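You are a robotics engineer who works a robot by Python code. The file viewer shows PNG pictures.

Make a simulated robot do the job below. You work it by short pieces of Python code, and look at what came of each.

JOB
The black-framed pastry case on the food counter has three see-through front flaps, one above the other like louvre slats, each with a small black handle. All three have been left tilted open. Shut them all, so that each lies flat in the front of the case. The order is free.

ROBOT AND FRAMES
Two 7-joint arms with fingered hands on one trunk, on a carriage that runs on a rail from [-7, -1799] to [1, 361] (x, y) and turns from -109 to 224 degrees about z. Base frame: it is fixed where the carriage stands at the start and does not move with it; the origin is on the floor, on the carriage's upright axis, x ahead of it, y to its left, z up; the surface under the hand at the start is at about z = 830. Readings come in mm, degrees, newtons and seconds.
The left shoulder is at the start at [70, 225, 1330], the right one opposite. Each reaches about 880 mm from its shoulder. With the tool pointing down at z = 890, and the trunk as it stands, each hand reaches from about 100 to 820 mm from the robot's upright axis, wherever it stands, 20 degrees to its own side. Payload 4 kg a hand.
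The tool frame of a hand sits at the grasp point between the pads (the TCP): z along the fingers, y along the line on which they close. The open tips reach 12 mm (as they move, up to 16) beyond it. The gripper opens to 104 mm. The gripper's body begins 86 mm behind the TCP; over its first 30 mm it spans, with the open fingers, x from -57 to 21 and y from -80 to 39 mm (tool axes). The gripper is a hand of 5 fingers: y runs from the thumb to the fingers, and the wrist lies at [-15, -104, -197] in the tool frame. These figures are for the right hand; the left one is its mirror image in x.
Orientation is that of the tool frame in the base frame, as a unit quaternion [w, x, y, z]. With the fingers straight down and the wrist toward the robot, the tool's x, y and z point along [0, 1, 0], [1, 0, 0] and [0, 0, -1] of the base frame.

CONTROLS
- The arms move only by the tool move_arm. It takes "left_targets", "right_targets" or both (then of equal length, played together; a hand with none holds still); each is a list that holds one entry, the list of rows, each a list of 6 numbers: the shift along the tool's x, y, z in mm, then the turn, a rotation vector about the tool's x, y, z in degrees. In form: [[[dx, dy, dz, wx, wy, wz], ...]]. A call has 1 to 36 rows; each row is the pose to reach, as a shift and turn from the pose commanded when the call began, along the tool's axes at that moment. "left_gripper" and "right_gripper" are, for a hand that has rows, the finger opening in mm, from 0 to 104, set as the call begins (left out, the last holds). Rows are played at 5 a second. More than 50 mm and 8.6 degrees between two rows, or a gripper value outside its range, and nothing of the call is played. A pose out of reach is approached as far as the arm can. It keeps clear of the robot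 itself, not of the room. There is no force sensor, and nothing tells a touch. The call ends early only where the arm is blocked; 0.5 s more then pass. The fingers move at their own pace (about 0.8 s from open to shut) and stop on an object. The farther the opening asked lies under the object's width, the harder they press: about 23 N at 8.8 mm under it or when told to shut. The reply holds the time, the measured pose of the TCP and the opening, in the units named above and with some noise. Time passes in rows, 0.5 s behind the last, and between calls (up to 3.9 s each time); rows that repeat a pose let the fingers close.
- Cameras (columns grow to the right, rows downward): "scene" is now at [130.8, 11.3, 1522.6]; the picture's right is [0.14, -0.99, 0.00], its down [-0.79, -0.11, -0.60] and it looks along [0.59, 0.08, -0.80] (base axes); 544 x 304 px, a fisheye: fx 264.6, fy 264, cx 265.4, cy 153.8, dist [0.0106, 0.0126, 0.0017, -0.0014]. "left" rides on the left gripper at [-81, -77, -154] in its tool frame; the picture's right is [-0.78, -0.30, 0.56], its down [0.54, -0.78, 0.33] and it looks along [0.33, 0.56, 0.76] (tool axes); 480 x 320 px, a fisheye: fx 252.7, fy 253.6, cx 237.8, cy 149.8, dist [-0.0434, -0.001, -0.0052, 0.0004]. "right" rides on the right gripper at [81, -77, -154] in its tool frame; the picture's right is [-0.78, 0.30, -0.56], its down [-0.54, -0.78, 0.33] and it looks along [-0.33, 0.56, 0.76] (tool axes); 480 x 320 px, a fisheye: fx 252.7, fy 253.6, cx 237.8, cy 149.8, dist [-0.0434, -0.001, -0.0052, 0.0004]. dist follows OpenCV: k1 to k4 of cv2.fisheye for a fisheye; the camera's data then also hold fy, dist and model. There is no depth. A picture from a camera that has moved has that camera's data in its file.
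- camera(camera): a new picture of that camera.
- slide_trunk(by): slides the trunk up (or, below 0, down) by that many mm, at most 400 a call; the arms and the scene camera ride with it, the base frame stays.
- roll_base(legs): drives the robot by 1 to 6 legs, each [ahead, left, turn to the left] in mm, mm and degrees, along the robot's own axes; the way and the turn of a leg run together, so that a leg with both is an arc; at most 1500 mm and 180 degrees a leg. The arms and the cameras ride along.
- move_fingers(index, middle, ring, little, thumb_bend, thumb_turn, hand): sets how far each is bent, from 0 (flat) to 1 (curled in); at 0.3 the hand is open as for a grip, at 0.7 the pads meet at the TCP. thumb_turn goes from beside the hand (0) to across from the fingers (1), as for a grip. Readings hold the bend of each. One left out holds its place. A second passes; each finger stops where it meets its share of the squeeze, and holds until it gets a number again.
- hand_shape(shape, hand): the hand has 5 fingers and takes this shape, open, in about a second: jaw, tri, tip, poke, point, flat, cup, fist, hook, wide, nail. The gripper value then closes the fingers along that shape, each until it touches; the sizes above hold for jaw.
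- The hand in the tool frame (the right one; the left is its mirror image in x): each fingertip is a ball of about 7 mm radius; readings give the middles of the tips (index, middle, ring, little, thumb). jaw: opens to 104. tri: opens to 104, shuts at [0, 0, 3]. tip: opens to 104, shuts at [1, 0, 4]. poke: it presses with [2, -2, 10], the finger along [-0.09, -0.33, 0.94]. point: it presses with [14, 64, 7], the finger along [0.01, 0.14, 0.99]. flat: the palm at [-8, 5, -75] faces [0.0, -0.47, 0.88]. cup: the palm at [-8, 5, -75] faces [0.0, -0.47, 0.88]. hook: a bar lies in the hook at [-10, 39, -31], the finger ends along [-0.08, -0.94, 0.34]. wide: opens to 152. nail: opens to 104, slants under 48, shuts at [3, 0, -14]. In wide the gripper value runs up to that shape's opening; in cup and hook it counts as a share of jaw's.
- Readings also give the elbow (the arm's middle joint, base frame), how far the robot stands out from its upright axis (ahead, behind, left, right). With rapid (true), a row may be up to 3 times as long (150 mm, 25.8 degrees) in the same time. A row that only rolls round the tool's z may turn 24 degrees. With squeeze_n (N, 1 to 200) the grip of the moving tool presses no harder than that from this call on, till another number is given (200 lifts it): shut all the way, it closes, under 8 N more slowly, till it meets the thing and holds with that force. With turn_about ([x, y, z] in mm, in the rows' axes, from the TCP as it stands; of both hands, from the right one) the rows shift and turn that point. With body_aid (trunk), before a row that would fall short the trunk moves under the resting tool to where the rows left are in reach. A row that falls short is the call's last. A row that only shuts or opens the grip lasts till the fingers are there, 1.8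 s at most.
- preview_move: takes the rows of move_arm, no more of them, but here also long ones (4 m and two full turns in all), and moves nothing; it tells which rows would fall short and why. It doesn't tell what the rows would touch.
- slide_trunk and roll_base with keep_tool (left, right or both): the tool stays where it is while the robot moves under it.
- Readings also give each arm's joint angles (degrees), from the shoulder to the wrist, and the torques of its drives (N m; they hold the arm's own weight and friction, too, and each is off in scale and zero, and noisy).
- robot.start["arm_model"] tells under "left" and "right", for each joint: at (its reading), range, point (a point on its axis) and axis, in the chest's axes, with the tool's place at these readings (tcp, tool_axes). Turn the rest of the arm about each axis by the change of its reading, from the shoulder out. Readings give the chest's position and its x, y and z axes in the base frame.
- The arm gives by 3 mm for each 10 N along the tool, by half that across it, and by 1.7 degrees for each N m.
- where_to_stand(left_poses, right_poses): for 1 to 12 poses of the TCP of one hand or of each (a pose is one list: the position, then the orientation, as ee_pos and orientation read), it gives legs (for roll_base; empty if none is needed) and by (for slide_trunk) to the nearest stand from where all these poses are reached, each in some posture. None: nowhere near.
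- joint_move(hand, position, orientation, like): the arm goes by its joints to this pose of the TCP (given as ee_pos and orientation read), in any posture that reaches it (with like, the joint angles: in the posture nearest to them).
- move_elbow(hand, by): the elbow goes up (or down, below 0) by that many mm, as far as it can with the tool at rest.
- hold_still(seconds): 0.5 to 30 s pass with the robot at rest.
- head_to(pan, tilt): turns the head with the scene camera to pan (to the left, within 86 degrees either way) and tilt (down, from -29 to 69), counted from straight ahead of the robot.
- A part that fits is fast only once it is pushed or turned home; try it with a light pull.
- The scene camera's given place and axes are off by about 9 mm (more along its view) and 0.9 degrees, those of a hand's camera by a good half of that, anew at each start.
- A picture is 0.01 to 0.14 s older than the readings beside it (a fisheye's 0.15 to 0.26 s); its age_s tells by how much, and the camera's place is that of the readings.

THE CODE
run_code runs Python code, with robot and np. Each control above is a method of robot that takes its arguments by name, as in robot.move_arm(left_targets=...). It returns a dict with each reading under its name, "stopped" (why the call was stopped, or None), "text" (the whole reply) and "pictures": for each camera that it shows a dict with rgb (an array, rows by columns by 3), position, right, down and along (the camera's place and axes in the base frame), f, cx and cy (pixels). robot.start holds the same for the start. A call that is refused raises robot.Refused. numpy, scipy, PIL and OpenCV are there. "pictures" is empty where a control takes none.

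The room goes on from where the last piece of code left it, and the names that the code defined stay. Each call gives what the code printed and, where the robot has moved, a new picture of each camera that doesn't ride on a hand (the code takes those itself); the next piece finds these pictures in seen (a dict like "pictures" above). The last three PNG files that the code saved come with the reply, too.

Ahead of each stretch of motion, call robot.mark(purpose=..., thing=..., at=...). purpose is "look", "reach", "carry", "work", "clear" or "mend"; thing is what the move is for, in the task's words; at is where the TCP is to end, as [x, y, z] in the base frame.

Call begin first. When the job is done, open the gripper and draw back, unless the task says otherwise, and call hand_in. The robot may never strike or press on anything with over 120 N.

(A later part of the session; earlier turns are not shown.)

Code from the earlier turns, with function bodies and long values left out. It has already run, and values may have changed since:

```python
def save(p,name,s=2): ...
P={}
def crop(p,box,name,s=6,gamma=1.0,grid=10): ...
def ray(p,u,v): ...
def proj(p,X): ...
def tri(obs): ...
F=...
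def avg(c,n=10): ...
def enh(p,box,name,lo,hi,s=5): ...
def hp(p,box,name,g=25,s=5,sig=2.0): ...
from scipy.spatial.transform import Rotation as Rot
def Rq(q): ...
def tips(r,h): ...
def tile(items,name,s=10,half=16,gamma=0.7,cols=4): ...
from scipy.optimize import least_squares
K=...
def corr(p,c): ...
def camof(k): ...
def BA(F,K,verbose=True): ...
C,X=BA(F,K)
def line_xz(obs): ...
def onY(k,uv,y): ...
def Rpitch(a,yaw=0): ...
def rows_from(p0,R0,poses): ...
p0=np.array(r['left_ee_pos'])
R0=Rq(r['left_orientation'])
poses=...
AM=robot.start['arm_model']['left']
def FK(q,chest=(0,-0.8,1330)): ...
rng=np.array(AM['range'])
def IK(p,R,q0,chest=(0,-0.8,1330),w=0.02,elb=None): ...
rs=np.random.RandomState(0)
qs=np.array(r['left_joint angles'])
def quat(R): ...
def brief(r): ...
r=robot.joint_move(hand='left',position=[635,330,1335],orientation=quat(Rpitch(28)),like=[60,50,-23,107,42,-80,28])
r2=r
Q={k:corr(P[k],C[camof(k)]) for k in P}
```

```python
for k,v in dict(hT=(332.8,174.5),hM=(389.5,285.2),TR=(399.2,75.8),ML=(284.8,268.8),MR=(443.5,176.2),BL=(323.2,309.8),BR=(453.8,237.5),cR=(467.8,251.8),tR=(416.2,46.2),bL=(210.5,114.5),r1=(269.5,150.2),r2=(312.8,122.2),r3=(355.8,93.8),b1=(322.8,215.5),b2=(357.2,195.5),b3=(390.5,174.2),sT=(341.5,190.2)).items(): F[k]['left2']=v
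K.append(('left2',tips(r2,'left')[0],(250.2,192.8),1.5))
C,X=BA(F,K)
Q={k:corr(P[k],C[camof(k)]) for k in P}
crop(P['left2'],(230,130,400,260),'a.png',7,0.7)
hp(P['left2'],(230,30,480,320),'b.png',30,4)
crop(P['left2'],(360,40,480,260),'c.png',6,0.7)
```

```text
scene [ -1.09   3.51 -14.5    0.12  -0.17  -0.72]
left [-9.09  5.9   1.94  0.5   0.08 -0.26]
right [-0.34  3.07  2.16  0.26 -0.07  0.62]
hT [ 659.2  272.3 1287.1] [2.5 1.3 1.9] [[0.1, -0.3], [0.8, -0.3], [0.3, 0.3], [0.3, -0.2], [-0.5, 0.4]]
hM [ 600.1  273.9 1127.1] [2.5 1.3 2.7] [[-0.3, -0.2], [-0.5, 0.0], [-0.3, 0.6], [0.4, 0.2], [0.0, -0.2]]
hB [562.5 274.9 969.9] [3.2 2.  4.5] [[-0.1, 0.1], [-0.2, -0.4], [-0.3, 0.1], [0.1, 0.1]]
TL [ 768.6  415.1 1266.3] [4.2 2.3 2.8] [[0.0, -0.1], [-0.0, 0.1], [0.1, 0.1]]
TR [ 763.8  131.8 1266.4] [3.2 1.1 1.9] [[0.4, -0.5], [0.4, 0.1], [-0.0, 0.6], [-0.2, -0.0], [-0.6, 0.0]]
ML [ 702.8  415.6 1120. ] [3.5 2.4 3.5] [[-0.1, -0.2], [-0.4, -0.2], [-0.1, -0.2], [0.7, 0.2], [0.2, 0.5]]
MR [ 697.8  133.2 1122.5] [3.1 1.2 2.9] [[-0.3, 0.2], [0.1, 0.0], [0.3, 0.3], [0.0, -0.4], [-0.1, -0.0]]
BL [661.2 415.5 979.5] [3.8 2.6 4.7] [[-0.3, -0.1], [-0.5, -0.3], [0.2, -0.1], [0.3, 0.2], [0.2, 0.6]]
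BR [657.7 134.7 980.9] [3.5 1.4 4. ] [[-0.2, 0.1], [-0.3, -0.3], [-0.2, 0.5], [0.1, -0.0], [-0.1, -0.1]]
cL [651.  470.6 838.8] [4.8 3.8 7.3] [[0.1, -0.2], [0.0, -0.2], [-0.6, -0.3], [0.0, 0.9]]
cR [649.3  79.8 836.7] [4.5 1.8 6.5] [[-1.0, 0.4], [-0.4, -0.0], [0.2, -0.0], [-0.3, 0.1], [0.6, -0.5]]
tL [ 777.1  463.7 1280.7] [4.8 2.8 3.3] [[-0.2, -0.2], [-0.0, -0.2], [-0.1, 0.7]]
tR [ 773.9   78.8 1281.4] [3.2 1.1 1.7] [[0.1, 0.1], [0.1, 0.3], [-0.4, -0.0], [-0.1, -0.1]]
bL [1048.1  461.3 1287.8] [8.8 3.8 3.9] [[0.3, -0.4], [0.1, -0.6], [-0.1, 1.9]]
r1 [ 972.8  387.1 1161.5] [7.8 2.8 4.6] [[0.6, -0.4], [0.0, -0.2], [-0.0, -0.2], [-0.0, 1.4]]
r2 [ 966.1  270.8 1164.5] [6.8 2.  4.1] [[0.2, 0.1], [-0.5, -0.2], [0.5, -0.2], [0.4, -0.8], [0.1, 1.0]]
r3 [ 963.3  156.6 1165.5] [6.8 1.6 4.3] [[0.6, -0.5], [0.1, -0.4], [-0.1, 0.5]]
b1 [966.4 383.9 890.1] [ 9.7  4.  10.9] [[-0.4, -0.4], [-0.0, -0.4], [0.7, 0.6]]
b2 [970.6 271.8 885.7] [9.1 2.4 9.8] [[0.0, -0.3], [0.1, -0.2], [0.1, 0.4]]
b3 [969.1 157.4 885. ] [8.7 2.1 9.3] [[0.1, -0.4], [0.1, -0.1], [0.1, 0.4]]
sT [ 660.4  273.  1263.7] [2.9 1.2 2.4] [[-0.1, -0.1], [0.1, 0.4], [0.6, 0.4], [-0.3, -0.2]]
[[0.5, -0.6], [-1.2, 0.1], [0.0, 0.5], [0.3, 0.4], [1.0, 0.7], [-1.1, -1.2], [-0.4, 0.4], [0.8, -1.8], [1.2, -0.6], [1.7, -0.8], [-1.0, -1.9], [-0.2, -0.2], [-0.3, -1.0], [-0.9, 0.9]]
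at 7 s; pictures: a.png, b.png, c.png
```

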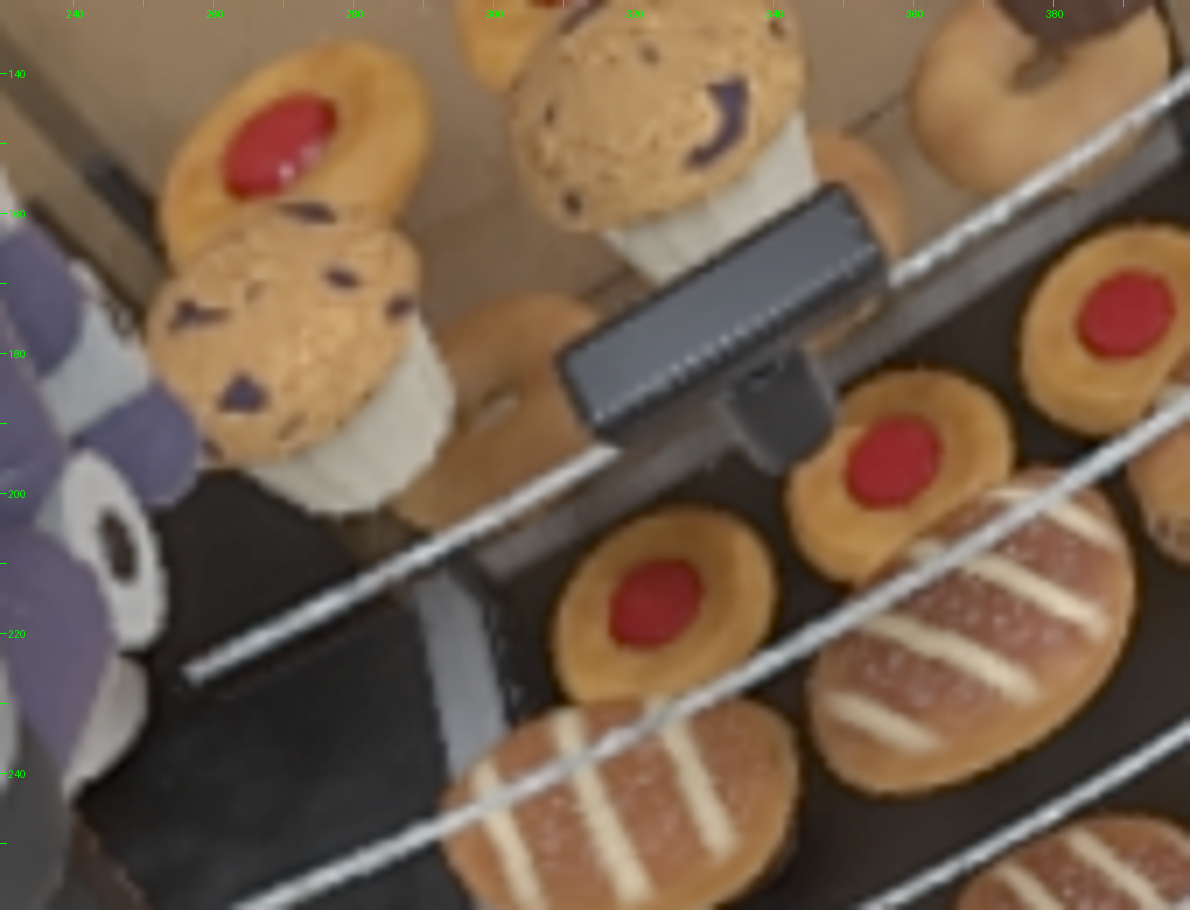

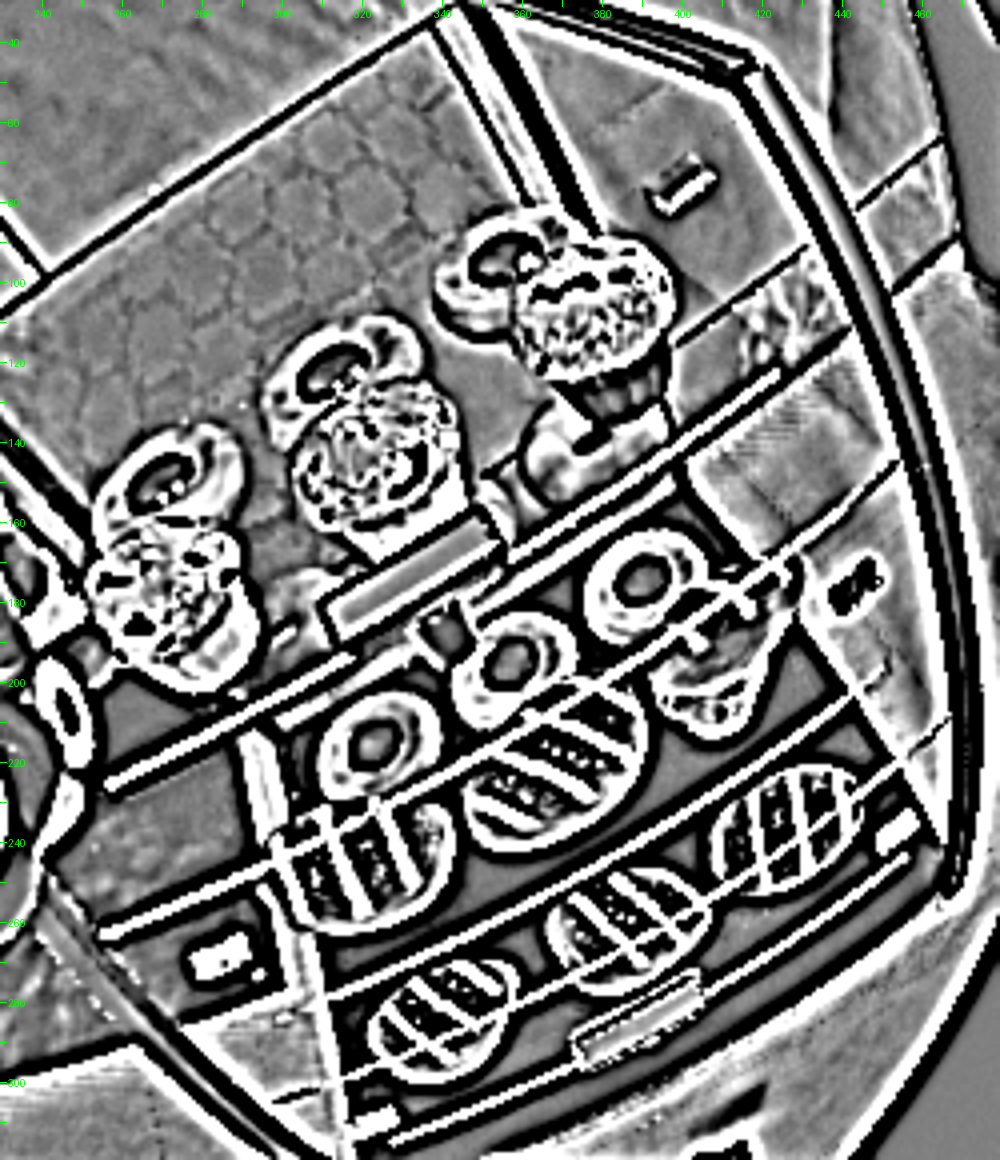

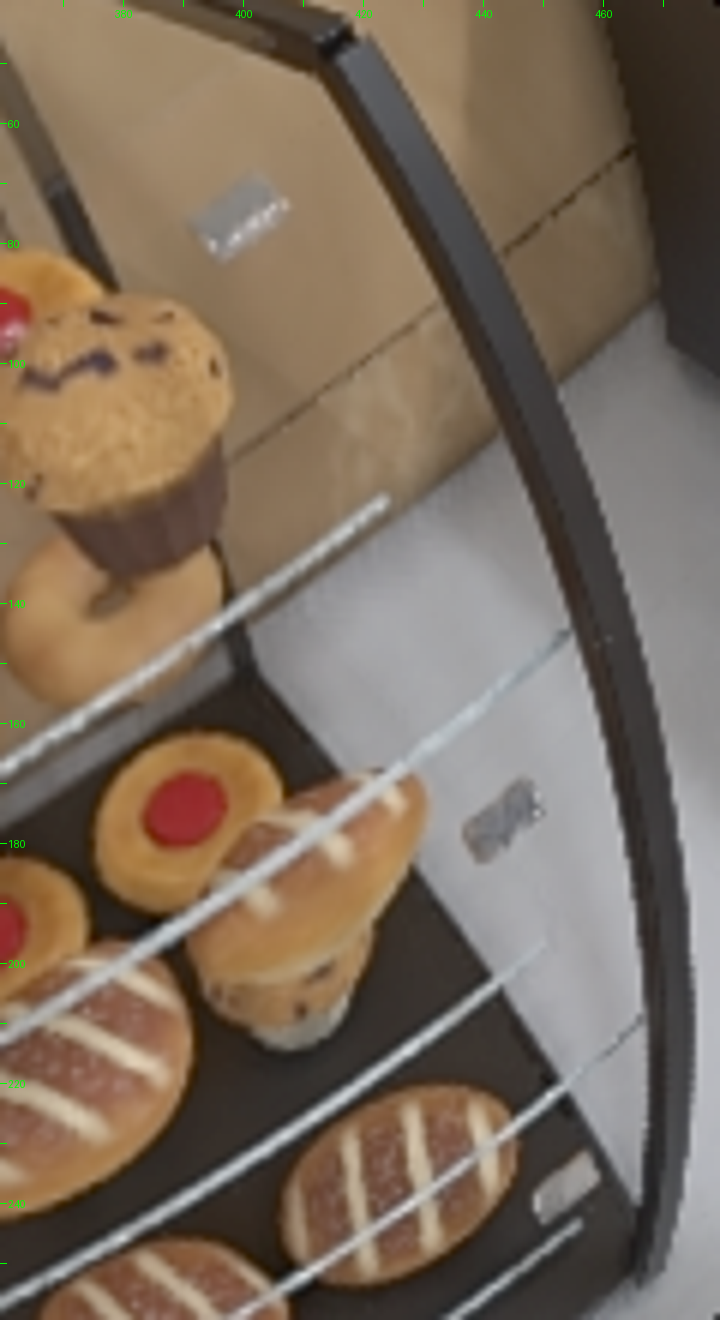

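```python
TIP=np.array([-1.5,-0.1,3.2]); YP=328
H={'T':np.array([767,1265.]),'M':np.array([701,1120.]),'B':np.array([660,979.])}
PC={'T':65.5,'M':73.8,'B':86.0}
def tip_xz(k,phi,rad,off=7.5):
    f=np.radians(phi); return H[k]+rad*np.array([-np.cos(f),-np.sin(f)])+off*np.array([-np.sin(f),np.cos(f)])
def pose(xz,pitch,y=YP):
    R=Rpitch(pitch); return (np.array([xz[0],y,xz[1]])-R@TIP,R)
def arc(k,phis,rad,p_a,p_b):
    return [pose(tip_xz(k,f,rad),p_a+(p_b-p_a)*(f-phis[0])/(phis[-1]-phis[0])) for f in phis]
def hstate(k,hxz):
    v=np.array(hxz)-H[k]; r=np.hypot(*v); a=np.degrees(np.arctan2(-v[1],-v[0])); return r,a,a+np.degrees(np.arcsin(23.5/r))
for k in 'TMB': print(k,np.round(hstate(k,X['h'+k][[0,2]]),1))
cur=(np.array([635,330,1335.]),Rpitch(28))
pathT=[pose((645,1312),29),pose((656,1292),30)]+arc('T',[-4,2,9,17,25,33,41,48,54,59,62.5,65,66.5],108,31,55)
pathM=[pose((690,1180),53),pose((655,1174),48),pose((622,1160),43),pose((603,1140),39)]+arc('M',[4,10,17,25,33,41,49,56,62,67,70.5,73,74.8],100,38,55)
pathB=[pose((635,1030),53),pose((600,1022),48),pose((572,1005),44),pose((559,982),41)]+arc('B',[14,20,27,35,43,51,59,66,73,79,83,85.5,87],98,40,52)
for p,R in pathT+pathM+pathB: print(p.round(0),end=' ')
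allp=(pathT+pathM+pathB)
sel=allp[1::2]+[allp[-1]]
print(robot.preview_move(left_targets=[rows_from(*cur,sel)])['text'])
def onZ(k,uv,z):
    o,d=ray(Q[k],*uv); return o+d*(z-o[2])/d[2]
print('counter edge',onZ('scene0',(200,206),832),onZ('scene0',(100,185),832))
```

```text
T [110.1 -11.6   0.7]
M [101.1  -4.    9.4]
B [97.9  5.3 19.2]
[ 644.  330. 1315.] [ 654.  330. 1295.] [ 658.  330. 1283.] [ 657.  330. 1271.] [ 657.  330. 1258.] [ 660.  330. 1243.] [ 664.  330. 1229.] [ 670.  330. 1215.] [ 678.  330. 1202.] [ 687.  330. 1192.] [ 695.  330. 1184.] [ 702.  330. 1178.] [ 708.  330. 1175.] [ 712.  330. 1172.] [ 714.  330. 1171.] [ 688.  330. 1182.] [ 653.  330. 1176.] [ 620.  330. 1162.] [ 601.  330. 1143.] [ 599.  330. 1123.] [ 599.  330. 1113.] [ 601.  330. 1100.] [ 605.  330. 1087.] [ 611.  330. 1074.] [ 618.  330. 1062.] [ 627.  330. 1052.] [ 636.  330. 1043.] [ 645.  330. 1037.] [ 653.  330. 1033.] [ 658.  330. 1030.] [ 662.  330. 1028.] [ 665.  330. 1027.] [ 633.  330. 1032.] [ 598.  330. 1024.] [ 570.  330. 1007.] [557. 330. 984.] [561. 330. 965.] [563. 330. 955.] [567. 330. 944.] [573. 330. 931.] [581. 330. 920.] [590. 330. 910.] [601. 330. 901.] [611. 330. 895.] [622. 330. 890.] [632. 330. 886.] [638. 330. 885.] [642. 330. 884.] [645. 330. 884.] every row is in reach
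left fingertips at the last pose, as now bent (base frame): [[647.0, 327.0, 882.0], [605.0, 338.0, 909.0], [597.0, 354.0, 912.0], [590.0, 366.0, 915.0], [611.0, 323.0, 906.0]]
counter edge [417.73849798 248.05535822 832.        ] [418.55520444 627.99890672 832.        ]
at 7 s; pictures: scene
```

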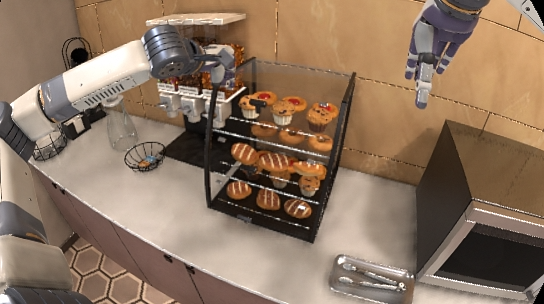

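```python
def go(path):
    global cur
    r=robot.move_arm(left_targets=[rows_from(*cur,path)])
    cur=path[-1]
    dp=np.array(r['left_ee_pos'])-cur[0]; dr=np.degrees(Rot.from_matrix(cur[1].T@Rq(r['left_orientation'])).as_rotvec())
    brief(r); print('lag',dp.round(1),dr.round(1),'tip',tips(r,'left')[0].round(1))
    return r
def snap(n,nl=12):
    global Q
    P['left%d'%n]=avg('left',nl); P['scene%d'%n]=avg('scene',4)
    Q={k:corr(P[k],C[camof(k)]) for k in P}
    save(P['left%d'%n],'a.png',3); crop(P['scene%d'%n],(170,50,370,260),'b.png',5,0.7)
robot.mark(purpose="work", thing="top flap of the pastry case", at=pathT[-1][0].round(0).tolist())
r3=go(pathT)
snap(3)
def hpred(k,phi):
    r,a,f=hstate(k,X['h'+k][[0,2]]); b=np.radians(a+phi-f); xz=H[k]+r*np.array([-np.cos(b),-np.sin(b)]); return np.array([xz[0],X['h'+k][1],xz[1]])
h=hpred('T',PC['T']); print(h,proj(Q['left3'],h),proj(Q['scene3'],h))
```

```text
stopped None
clock 10.8
left_ee_pos [714.3, 329.9, 1172.6]
left_orientation [0.327, 0.63, 0.625, 0.324]
left_bend [0.71, 0.93, 0.95, 0.96, 1.0, 1.0]
left_fingertips [[-1.5, -0.1, 3.2], [8.6, -3.4, -46.9], [24.7, -7.1, -55.3], [36.8, -8.7, -61.8], [-6.1, -3.6, -40.4]]
left_joint angles [81.0, 62.7, -100.3, 99.4, -30.7, -42.0, 118.8]
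left_joint torques [13.88, 2.44, 7.98, -0.15, -0.55, -0.45, 0.02]
left_elbow [242.7, 521.4, 1295.8]
chest position [-0.1, -1.1, 1327.8]
robot x, y, heading [4.1, -0.0, -0.1]
lag [-0.2  0.4  1.7] [ 0.2 -0.4  0.2] tip [ 716.8  328.4 1170.7]
[ 701.01580336  272.28581696 1176.87928889] [308.02566711 148.02372571] [264.1897515  132.08316042]
at 11 s; pictures: scene, a.png, b.png
```

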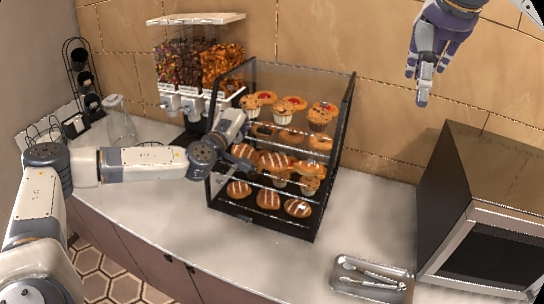

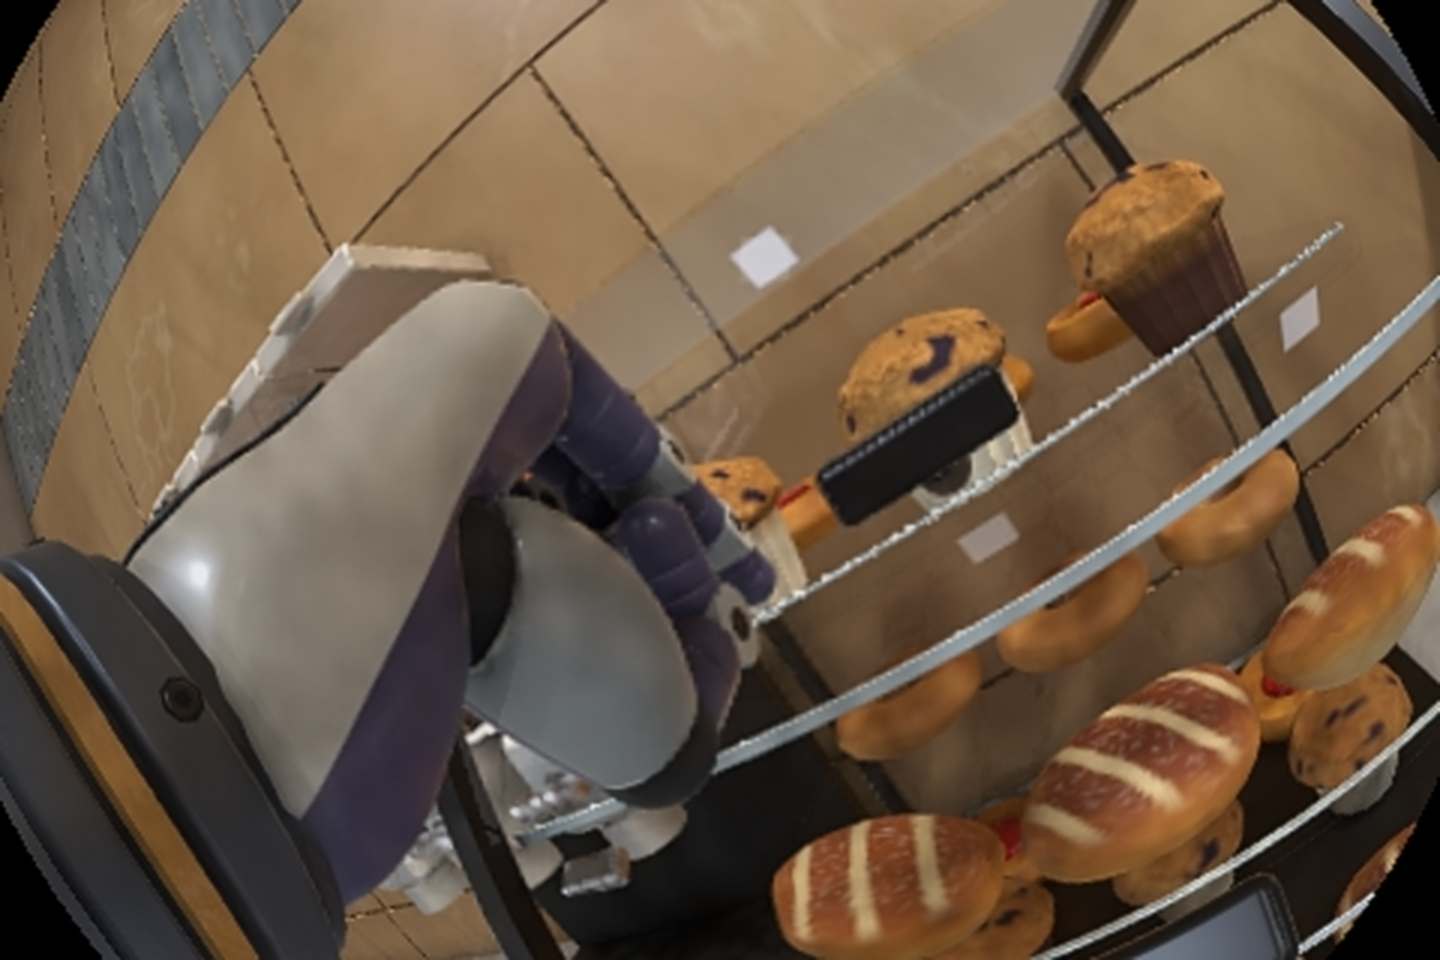

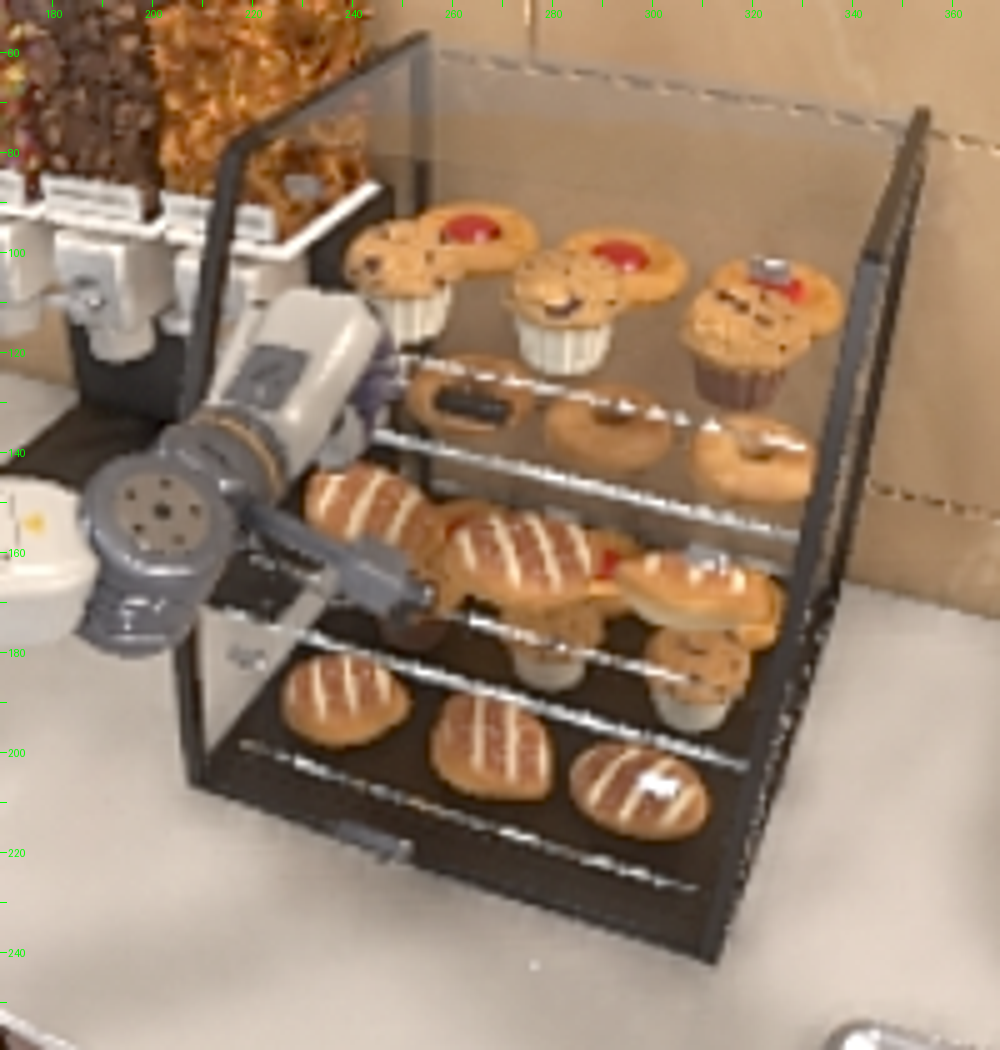

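```python
def triQ(obs):
    A=np.zeros((3,3));b=np.zeros(3)
    for k,(u,v) in obs.items():
        o,d=ray(Q[k],u,v); M=np.eye(3)-np.outer(d,d); A+=M;b+=M@o
    x=np.linalg.solve(A,b)
    return x,[np.round(proj(Q[k],x)-np.array(uv),1).tolist() for k,uv in obs.items()]
P['right3']=avg('right',12); Q={k:corr(P[k],C[camof(k)]) for k in P}
it=[]
for c in ['scene3','left3','right3']:
    uv=proj(Q[c],h); it.append((c,P[c],uv,[uv])); print(c,uv)
tile(it,'a.png',s=5,half=45,cols=3)
for k in ['ML','hM','r1','r2','TR','MR','tR']: print(k,proj(Q['left3'],X[k]).round(1),proj(Q['scene3'],X[k]).round(1))
crop(P['right3'],(0,0,230,190),'c.png',5,0.7)
```

```text
scene3 [264.1897515  132.08316042]
left3 [308.02566711 148.02372571]
right3 [68.28866615 57.13783525]
ML [199.1 284.9] [221.3 138.2]
hM [365.6 322.4] [248.3 167.2]
r1 [259.9 165.8] [264.1  95. ]
r2 [313.9 128.7] [293.4 100.2]
TR [365.4 -19.2] [323.  103.1]
MR [485.2 109.3] [310.8 160.5]
tR [385.5 -41.2] [344.  100.5]
at 11 s; pictures: a.png, c.png
```

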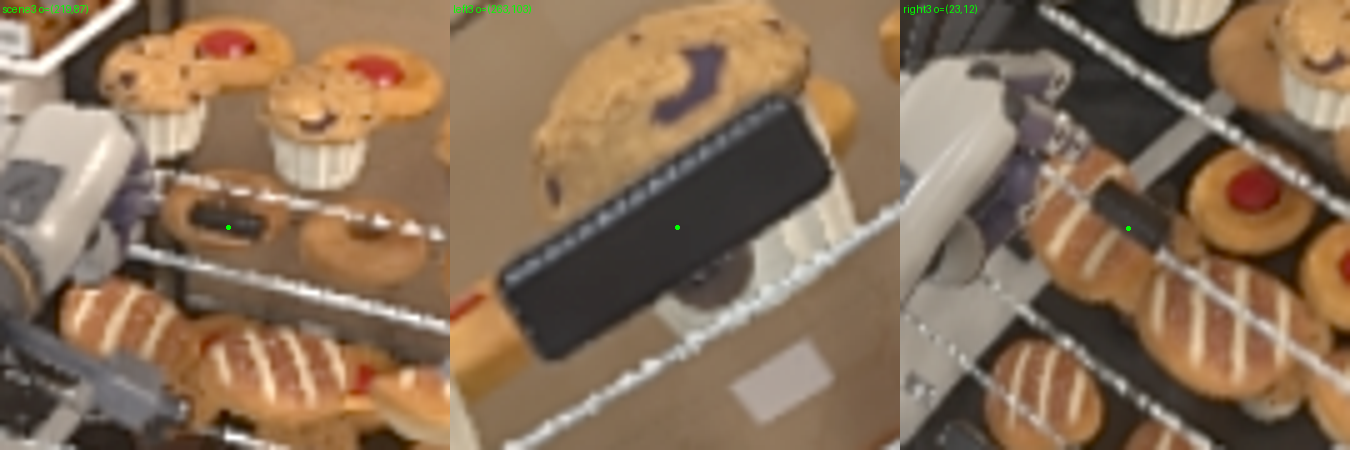

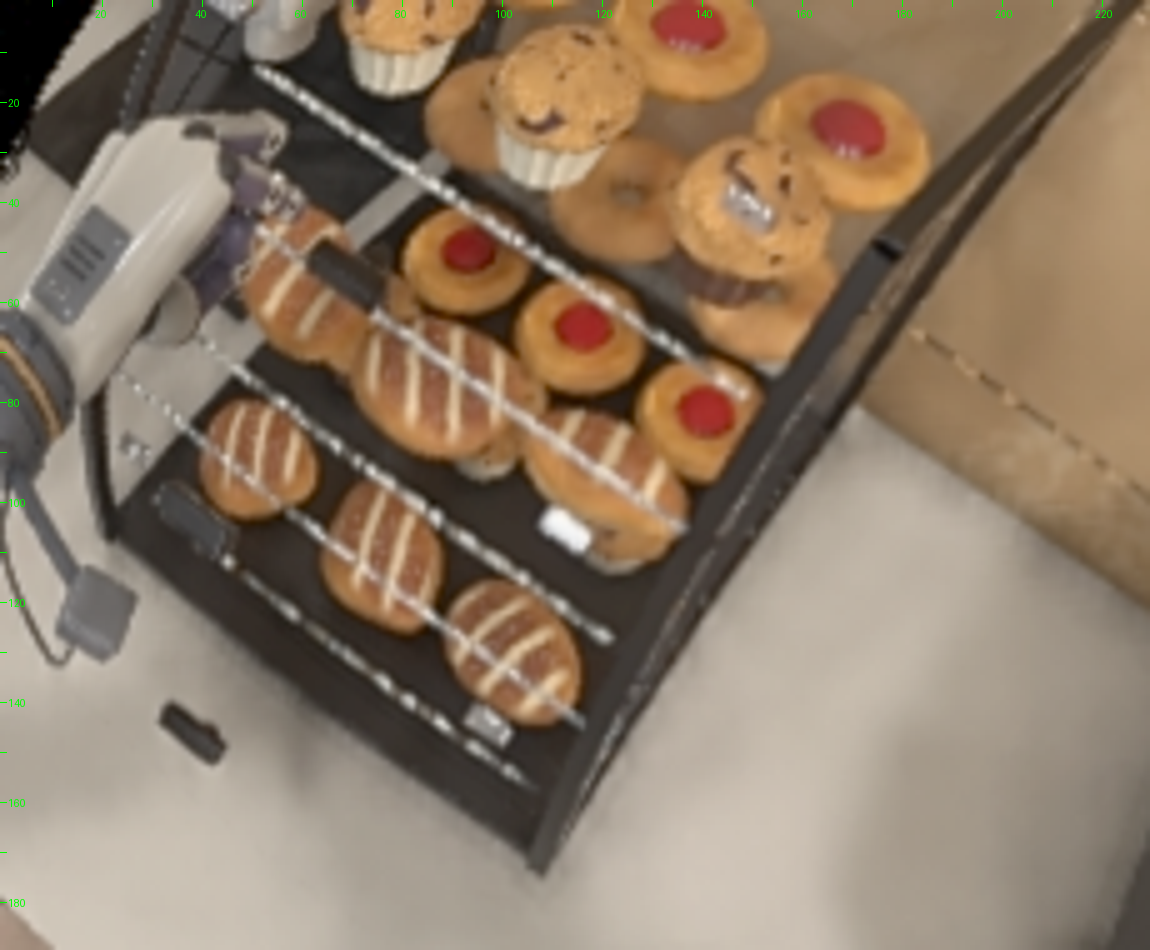

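```python
x,e=triQ(dict(scene3=(263.9,130.3),left3=(305.7,147.8),right3=(69.0,54.2))); print(x.round(1),e,np.round(hstate('T',x[[0,2]]),1))
x2,e=triQ(dict(scene3=(263.9,130.3),right3=(69.0,54.2))); print(x2.round(1),e)
x3,e=triQ(dict(scene3=(323.5,103.3),right3=(149.3,40.5))); print('TR',x3.round(1),e, triQ(dict(scene1=F['TR']['scene1'],right0=F['TR']['right0']))[0].round(1))
# stem foot
for c,uv in [('left3',(313.5,156.0))]: print('foot',onY(c,uv,x[1]).round(1))
print('bar M',line_xz([('scene1',(214,129)),('scene1',(326,156.5)),('left0',(260,131)),('left0',(377,52)),('right0',(30,29.5)),('right0',(135,104.5)),('left3',(260,246)),('left3',(360,185)),('left3',(460,110))]))
print('railT',line_xz([('scene1',(230,117)),('scene1',(328,138)),('left0',(254,107)),('left0',(354,39)),('right0',(52,13.5)),('right0',(148,78)),('left3',(260,201)),('left3',(440,79.5))]))
hp(P['left3'],(200,0,480,320),'b.png',20,4)
```

```text
[ 707.   275.3 1177.9] [[0.1, 0.2], [-2.2, -0.1], [0.2, 0.2]] [105.8  55.4  68.2]
[ 706.3  275.5 1179. ] [[-0.0, -0.0], [-0.0, 0.0]]
TR [ 778.2  134.  1260.1] [[-0.5, -0.2], [0.5, 0.5]] [ 765.3  132.1 1266. ]
foot [ 735.6  275.3 1164.9]
bar M (array([ 732.1, 1124.3]), array([-3.7, -0.5, -1.5,  1.2,  0. ,  1.9,  3.3, -0.9,  0.3]))
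railT (array([ 795.3, 1144.2]), array([-1.8, -2.2, -0.7,  1.8, -0.1,  1.2,  0.5,  1.5]))
at 11 s; pictures: b.png
```

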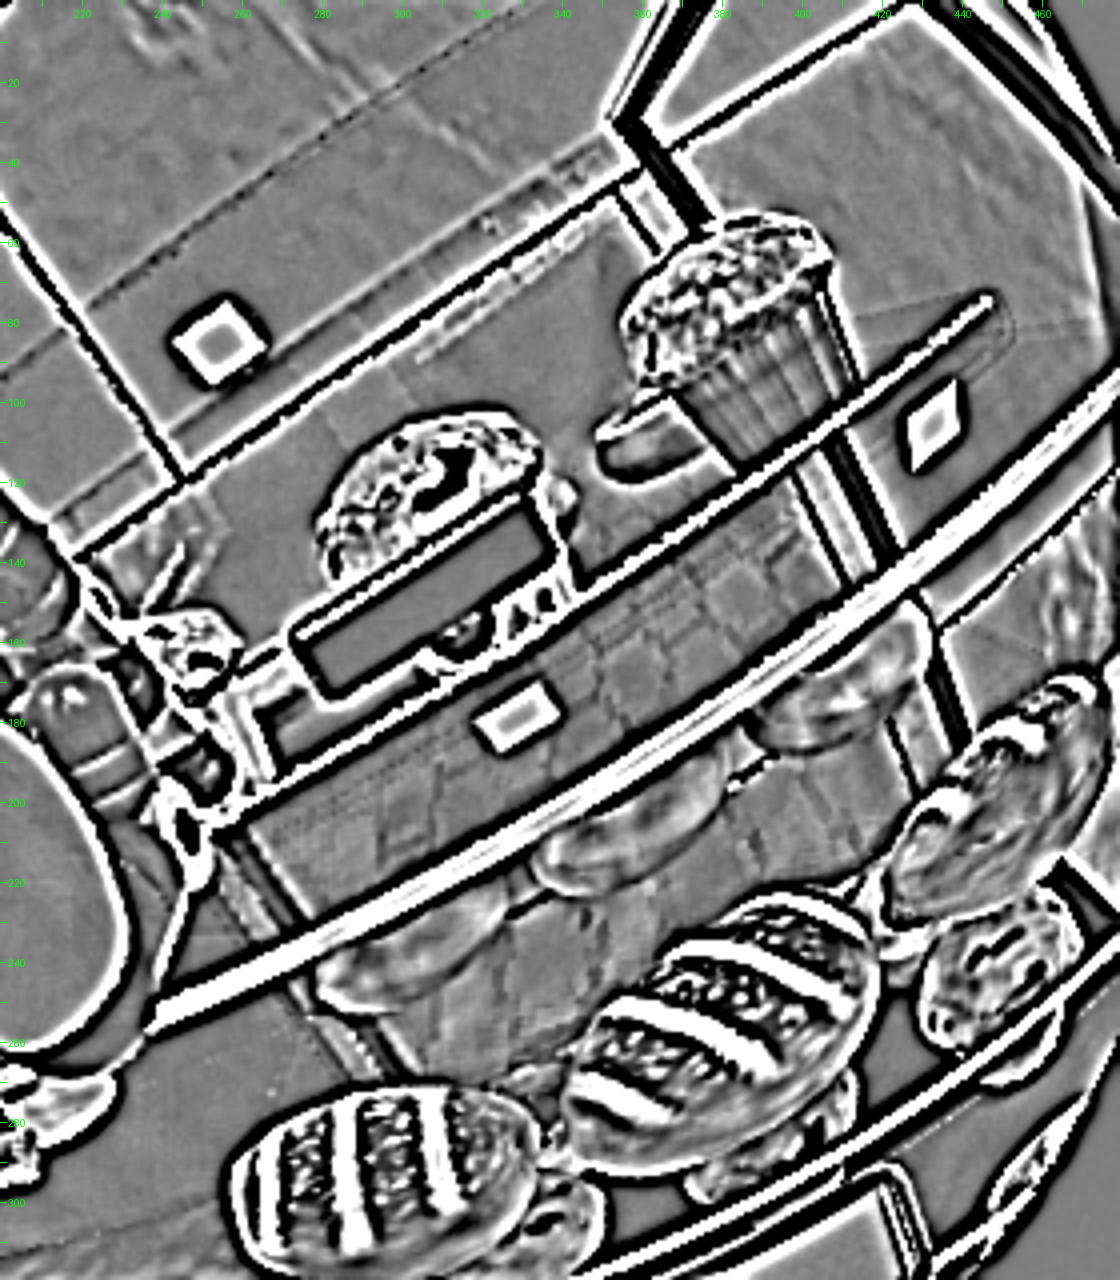

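```python
pth=[pose(tip_xz('T',67.6,108),55),pose(tip_xz('T',68.7,108),55)]
robot.mark(purpose="work", thing="top flap of the pastry case", at=pth[-1][0].round(0).tolist())
r4=go(pth)
snap(4); P['right4']=avg('right',12); Q={k:corr(P[k],C[camof(k)]) for k in P}
def shift(a,b,uv,half):
    u,v=int(round(uv[0])),int(round(uv[1]))
    A=P[a]['f32'].mean(2).astype(np.float32)[v-half:v+half,u-half:u+half]; B=P[b]['f32'].mean(2).astype(np.float32)[v-half:v+half,u-half:u+half]
    return np.abs(A-B).mean()
it=[]
for c,uv in [('scene3',(264,130)),('right3',(69,54)),('left3',(283,160)),('scene4',(264,130)),('right4',(69,54)),('left4',(283,160))]:
    it.append((c,P[c],uv,[proj(Q[c],x)]))
tile(it[0:2]+it[3:5],'b.png',s=14,half=16,cols=2)
tile([it[2],it[5]],'c.png',s=6,half=60,cols=2)
print(proj(Q['left3'],x),proj(Q['left4'],x))
```

```text
stopped None
clock 11.7
left_ee_pos [715.5, 329.9, 1173.1]
left_orientation [0.328, 0.628, 0.626, 0.325]
left_bend [0.72, 0.93, 0.95, 0.96, 1.0, 1.0]
left_fingertips [[-3.1, -1.1, 1.9], [8.6, -3.4, -46.9], [24.7, -7.1, -55.3], [36.8, -8.7, -61.8], [-6.1, -3.6, -40.4]]
left_joint angles [80.8, 62.3, -100.1, 98.7, -31.0, -41.8, 119.2]
left_joint torques [11.68, 1.56, 6.65, -0.34, -0.36, -0.06, 0.01]
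left_elbow [244.1, 517.2, 1298.0]
chest position [-1.7, -1.0, 1328.1]
robot x, y, heading [4.1, -0.0, -0.1]
lag [-2.7  0.4  4.1] [-0.  -0.3  0. ] tip [ 716.4  326.8 1171.1]
[303.52046758 147.72532156] [305.04542552 149.63160723]
at 12 s; pictures: scene, a.png, b.png, c.png
```

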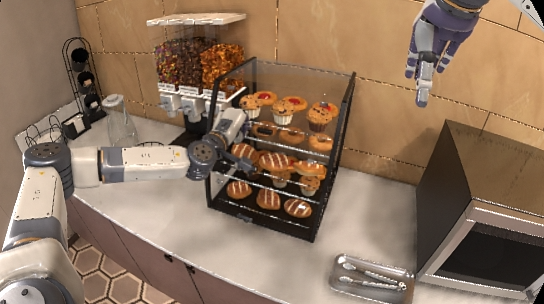

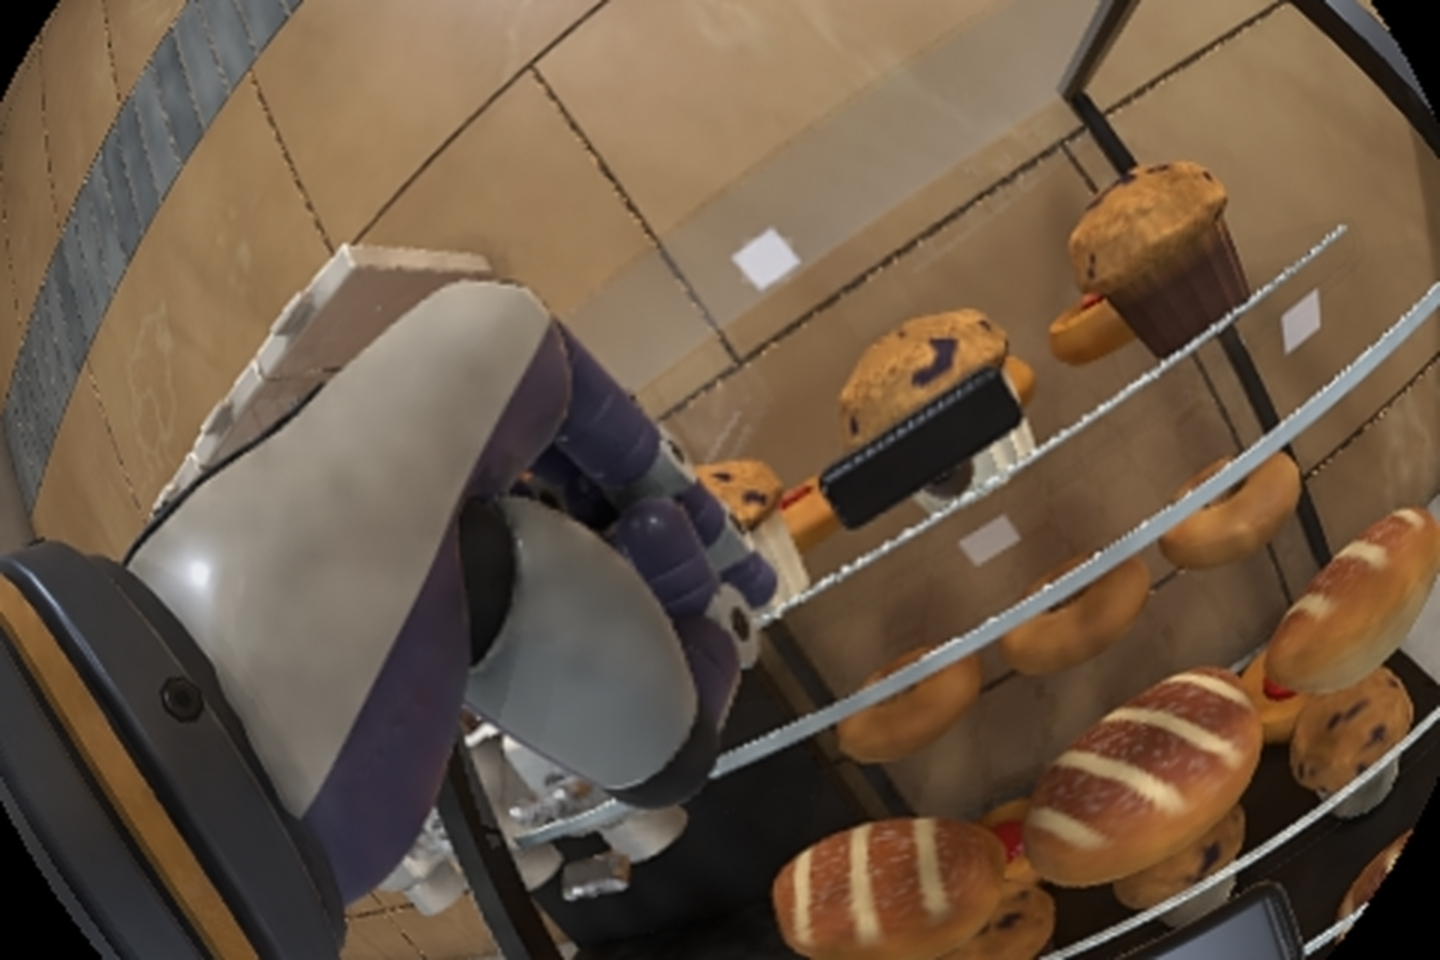

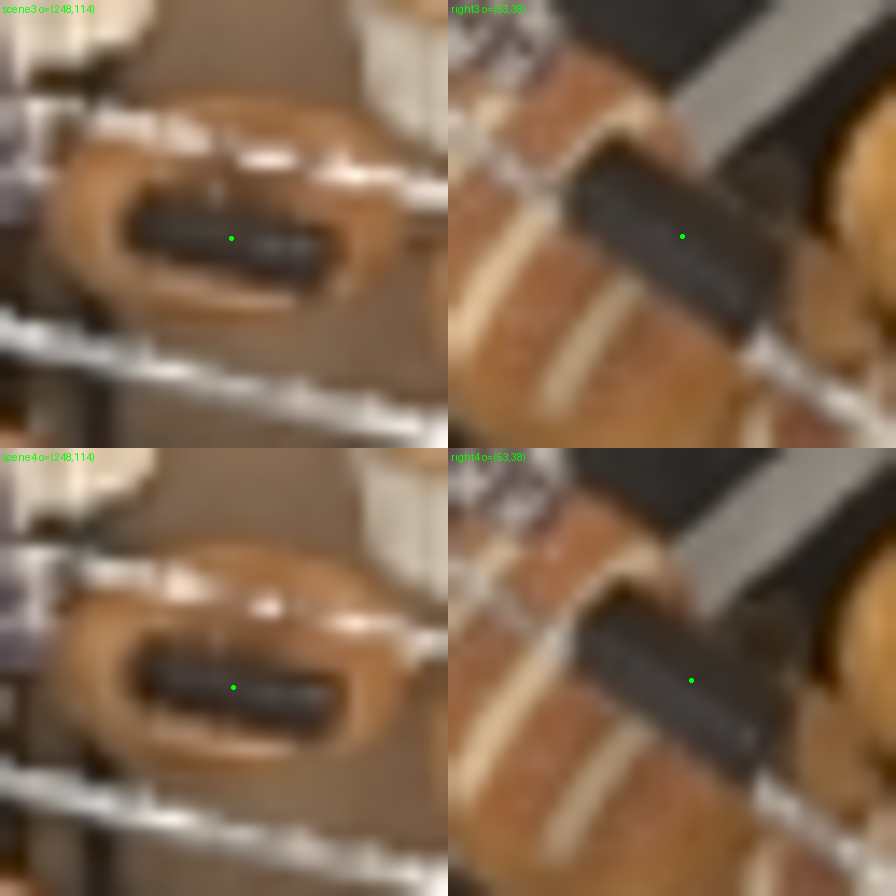

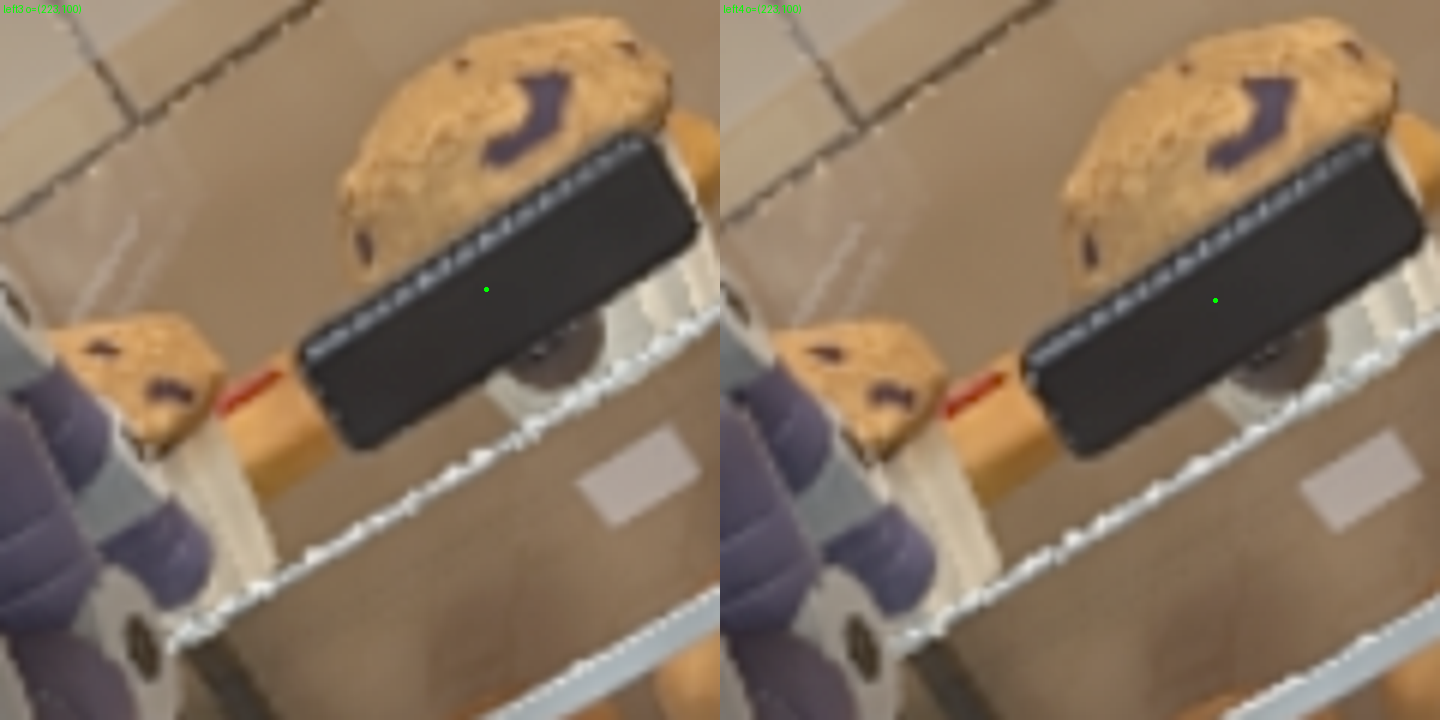

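```python
reachM=[pose((700,1178),54),pose((668,1178),50),pose((634,1167),45),pose((608,1149),41),pose((601,1135),39)]
arcM=arc('M',[5,11,18,26,34,42,50,57,63,68,71.5,74,75.5,76.5],100,39,55)
robot.mark(purpose="work", thing="middle flap of the pastry case", at=arcM[-1][0].round(0).tolist())
r5=go(reachM+arcM)
snap(5); P['right5']=avg('right',12); Q={k:corr(P[k],C[camof(k)]) for k in P}
h=hpred('M',PC['M']+2); print(h)
it=[]
for c in ['scene5','left5','right5']:
    uv=proj(Q[c],h); it.append((c,P[c],uv,[uv,proj(Q[c],x)])); print(c,uv)
tile(it,'c.png',s=5,half=45,cols=3)
```

```text
stopped None
clock 16.1
left_ee_pos [663.8, 329.0, 1029.2]
left_orientation [0.327, 0.627, 0.627, 0.328]
left_bend [0.71, 0.93, 0.95, 0.96, 1.0, 1.0]
left_fingertips [[-3.0, -2.5, 2.5], [8.6, -3.4, -46.9], [24.7, -7.1, -55.3], [36.8, -8.7, -61.8], [-6.1, -3.6, -40.4]]
left_joint angles [65.4, 58.8, -106.1, 93.9, -52.0, -54.7, 137.2]
left_joint torques [13.1, 3.0, 6.85, -0.59, -0.34, -0.2, 0.03]
left_elbow [242.2, 506.6, 1242.1]
chest position [-2.6, -0.8, 1329.8]
robot x, y, heading [4.1, -0.0, -0.1]
lag [-4.  -0.5  2.8] [-0.2  0.1  0. ] tip [ 664.4  326.  1025.7]
[ 654.08430178  273.89445101 1030.38914137]
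scene5 [257.41636275 182.75497527]
left5 [310.44106444 152.74916119]
right5 [ 56.30783227 107.97343164]
at 16 s; pictures: scene, a.png, b.png, c.png
```

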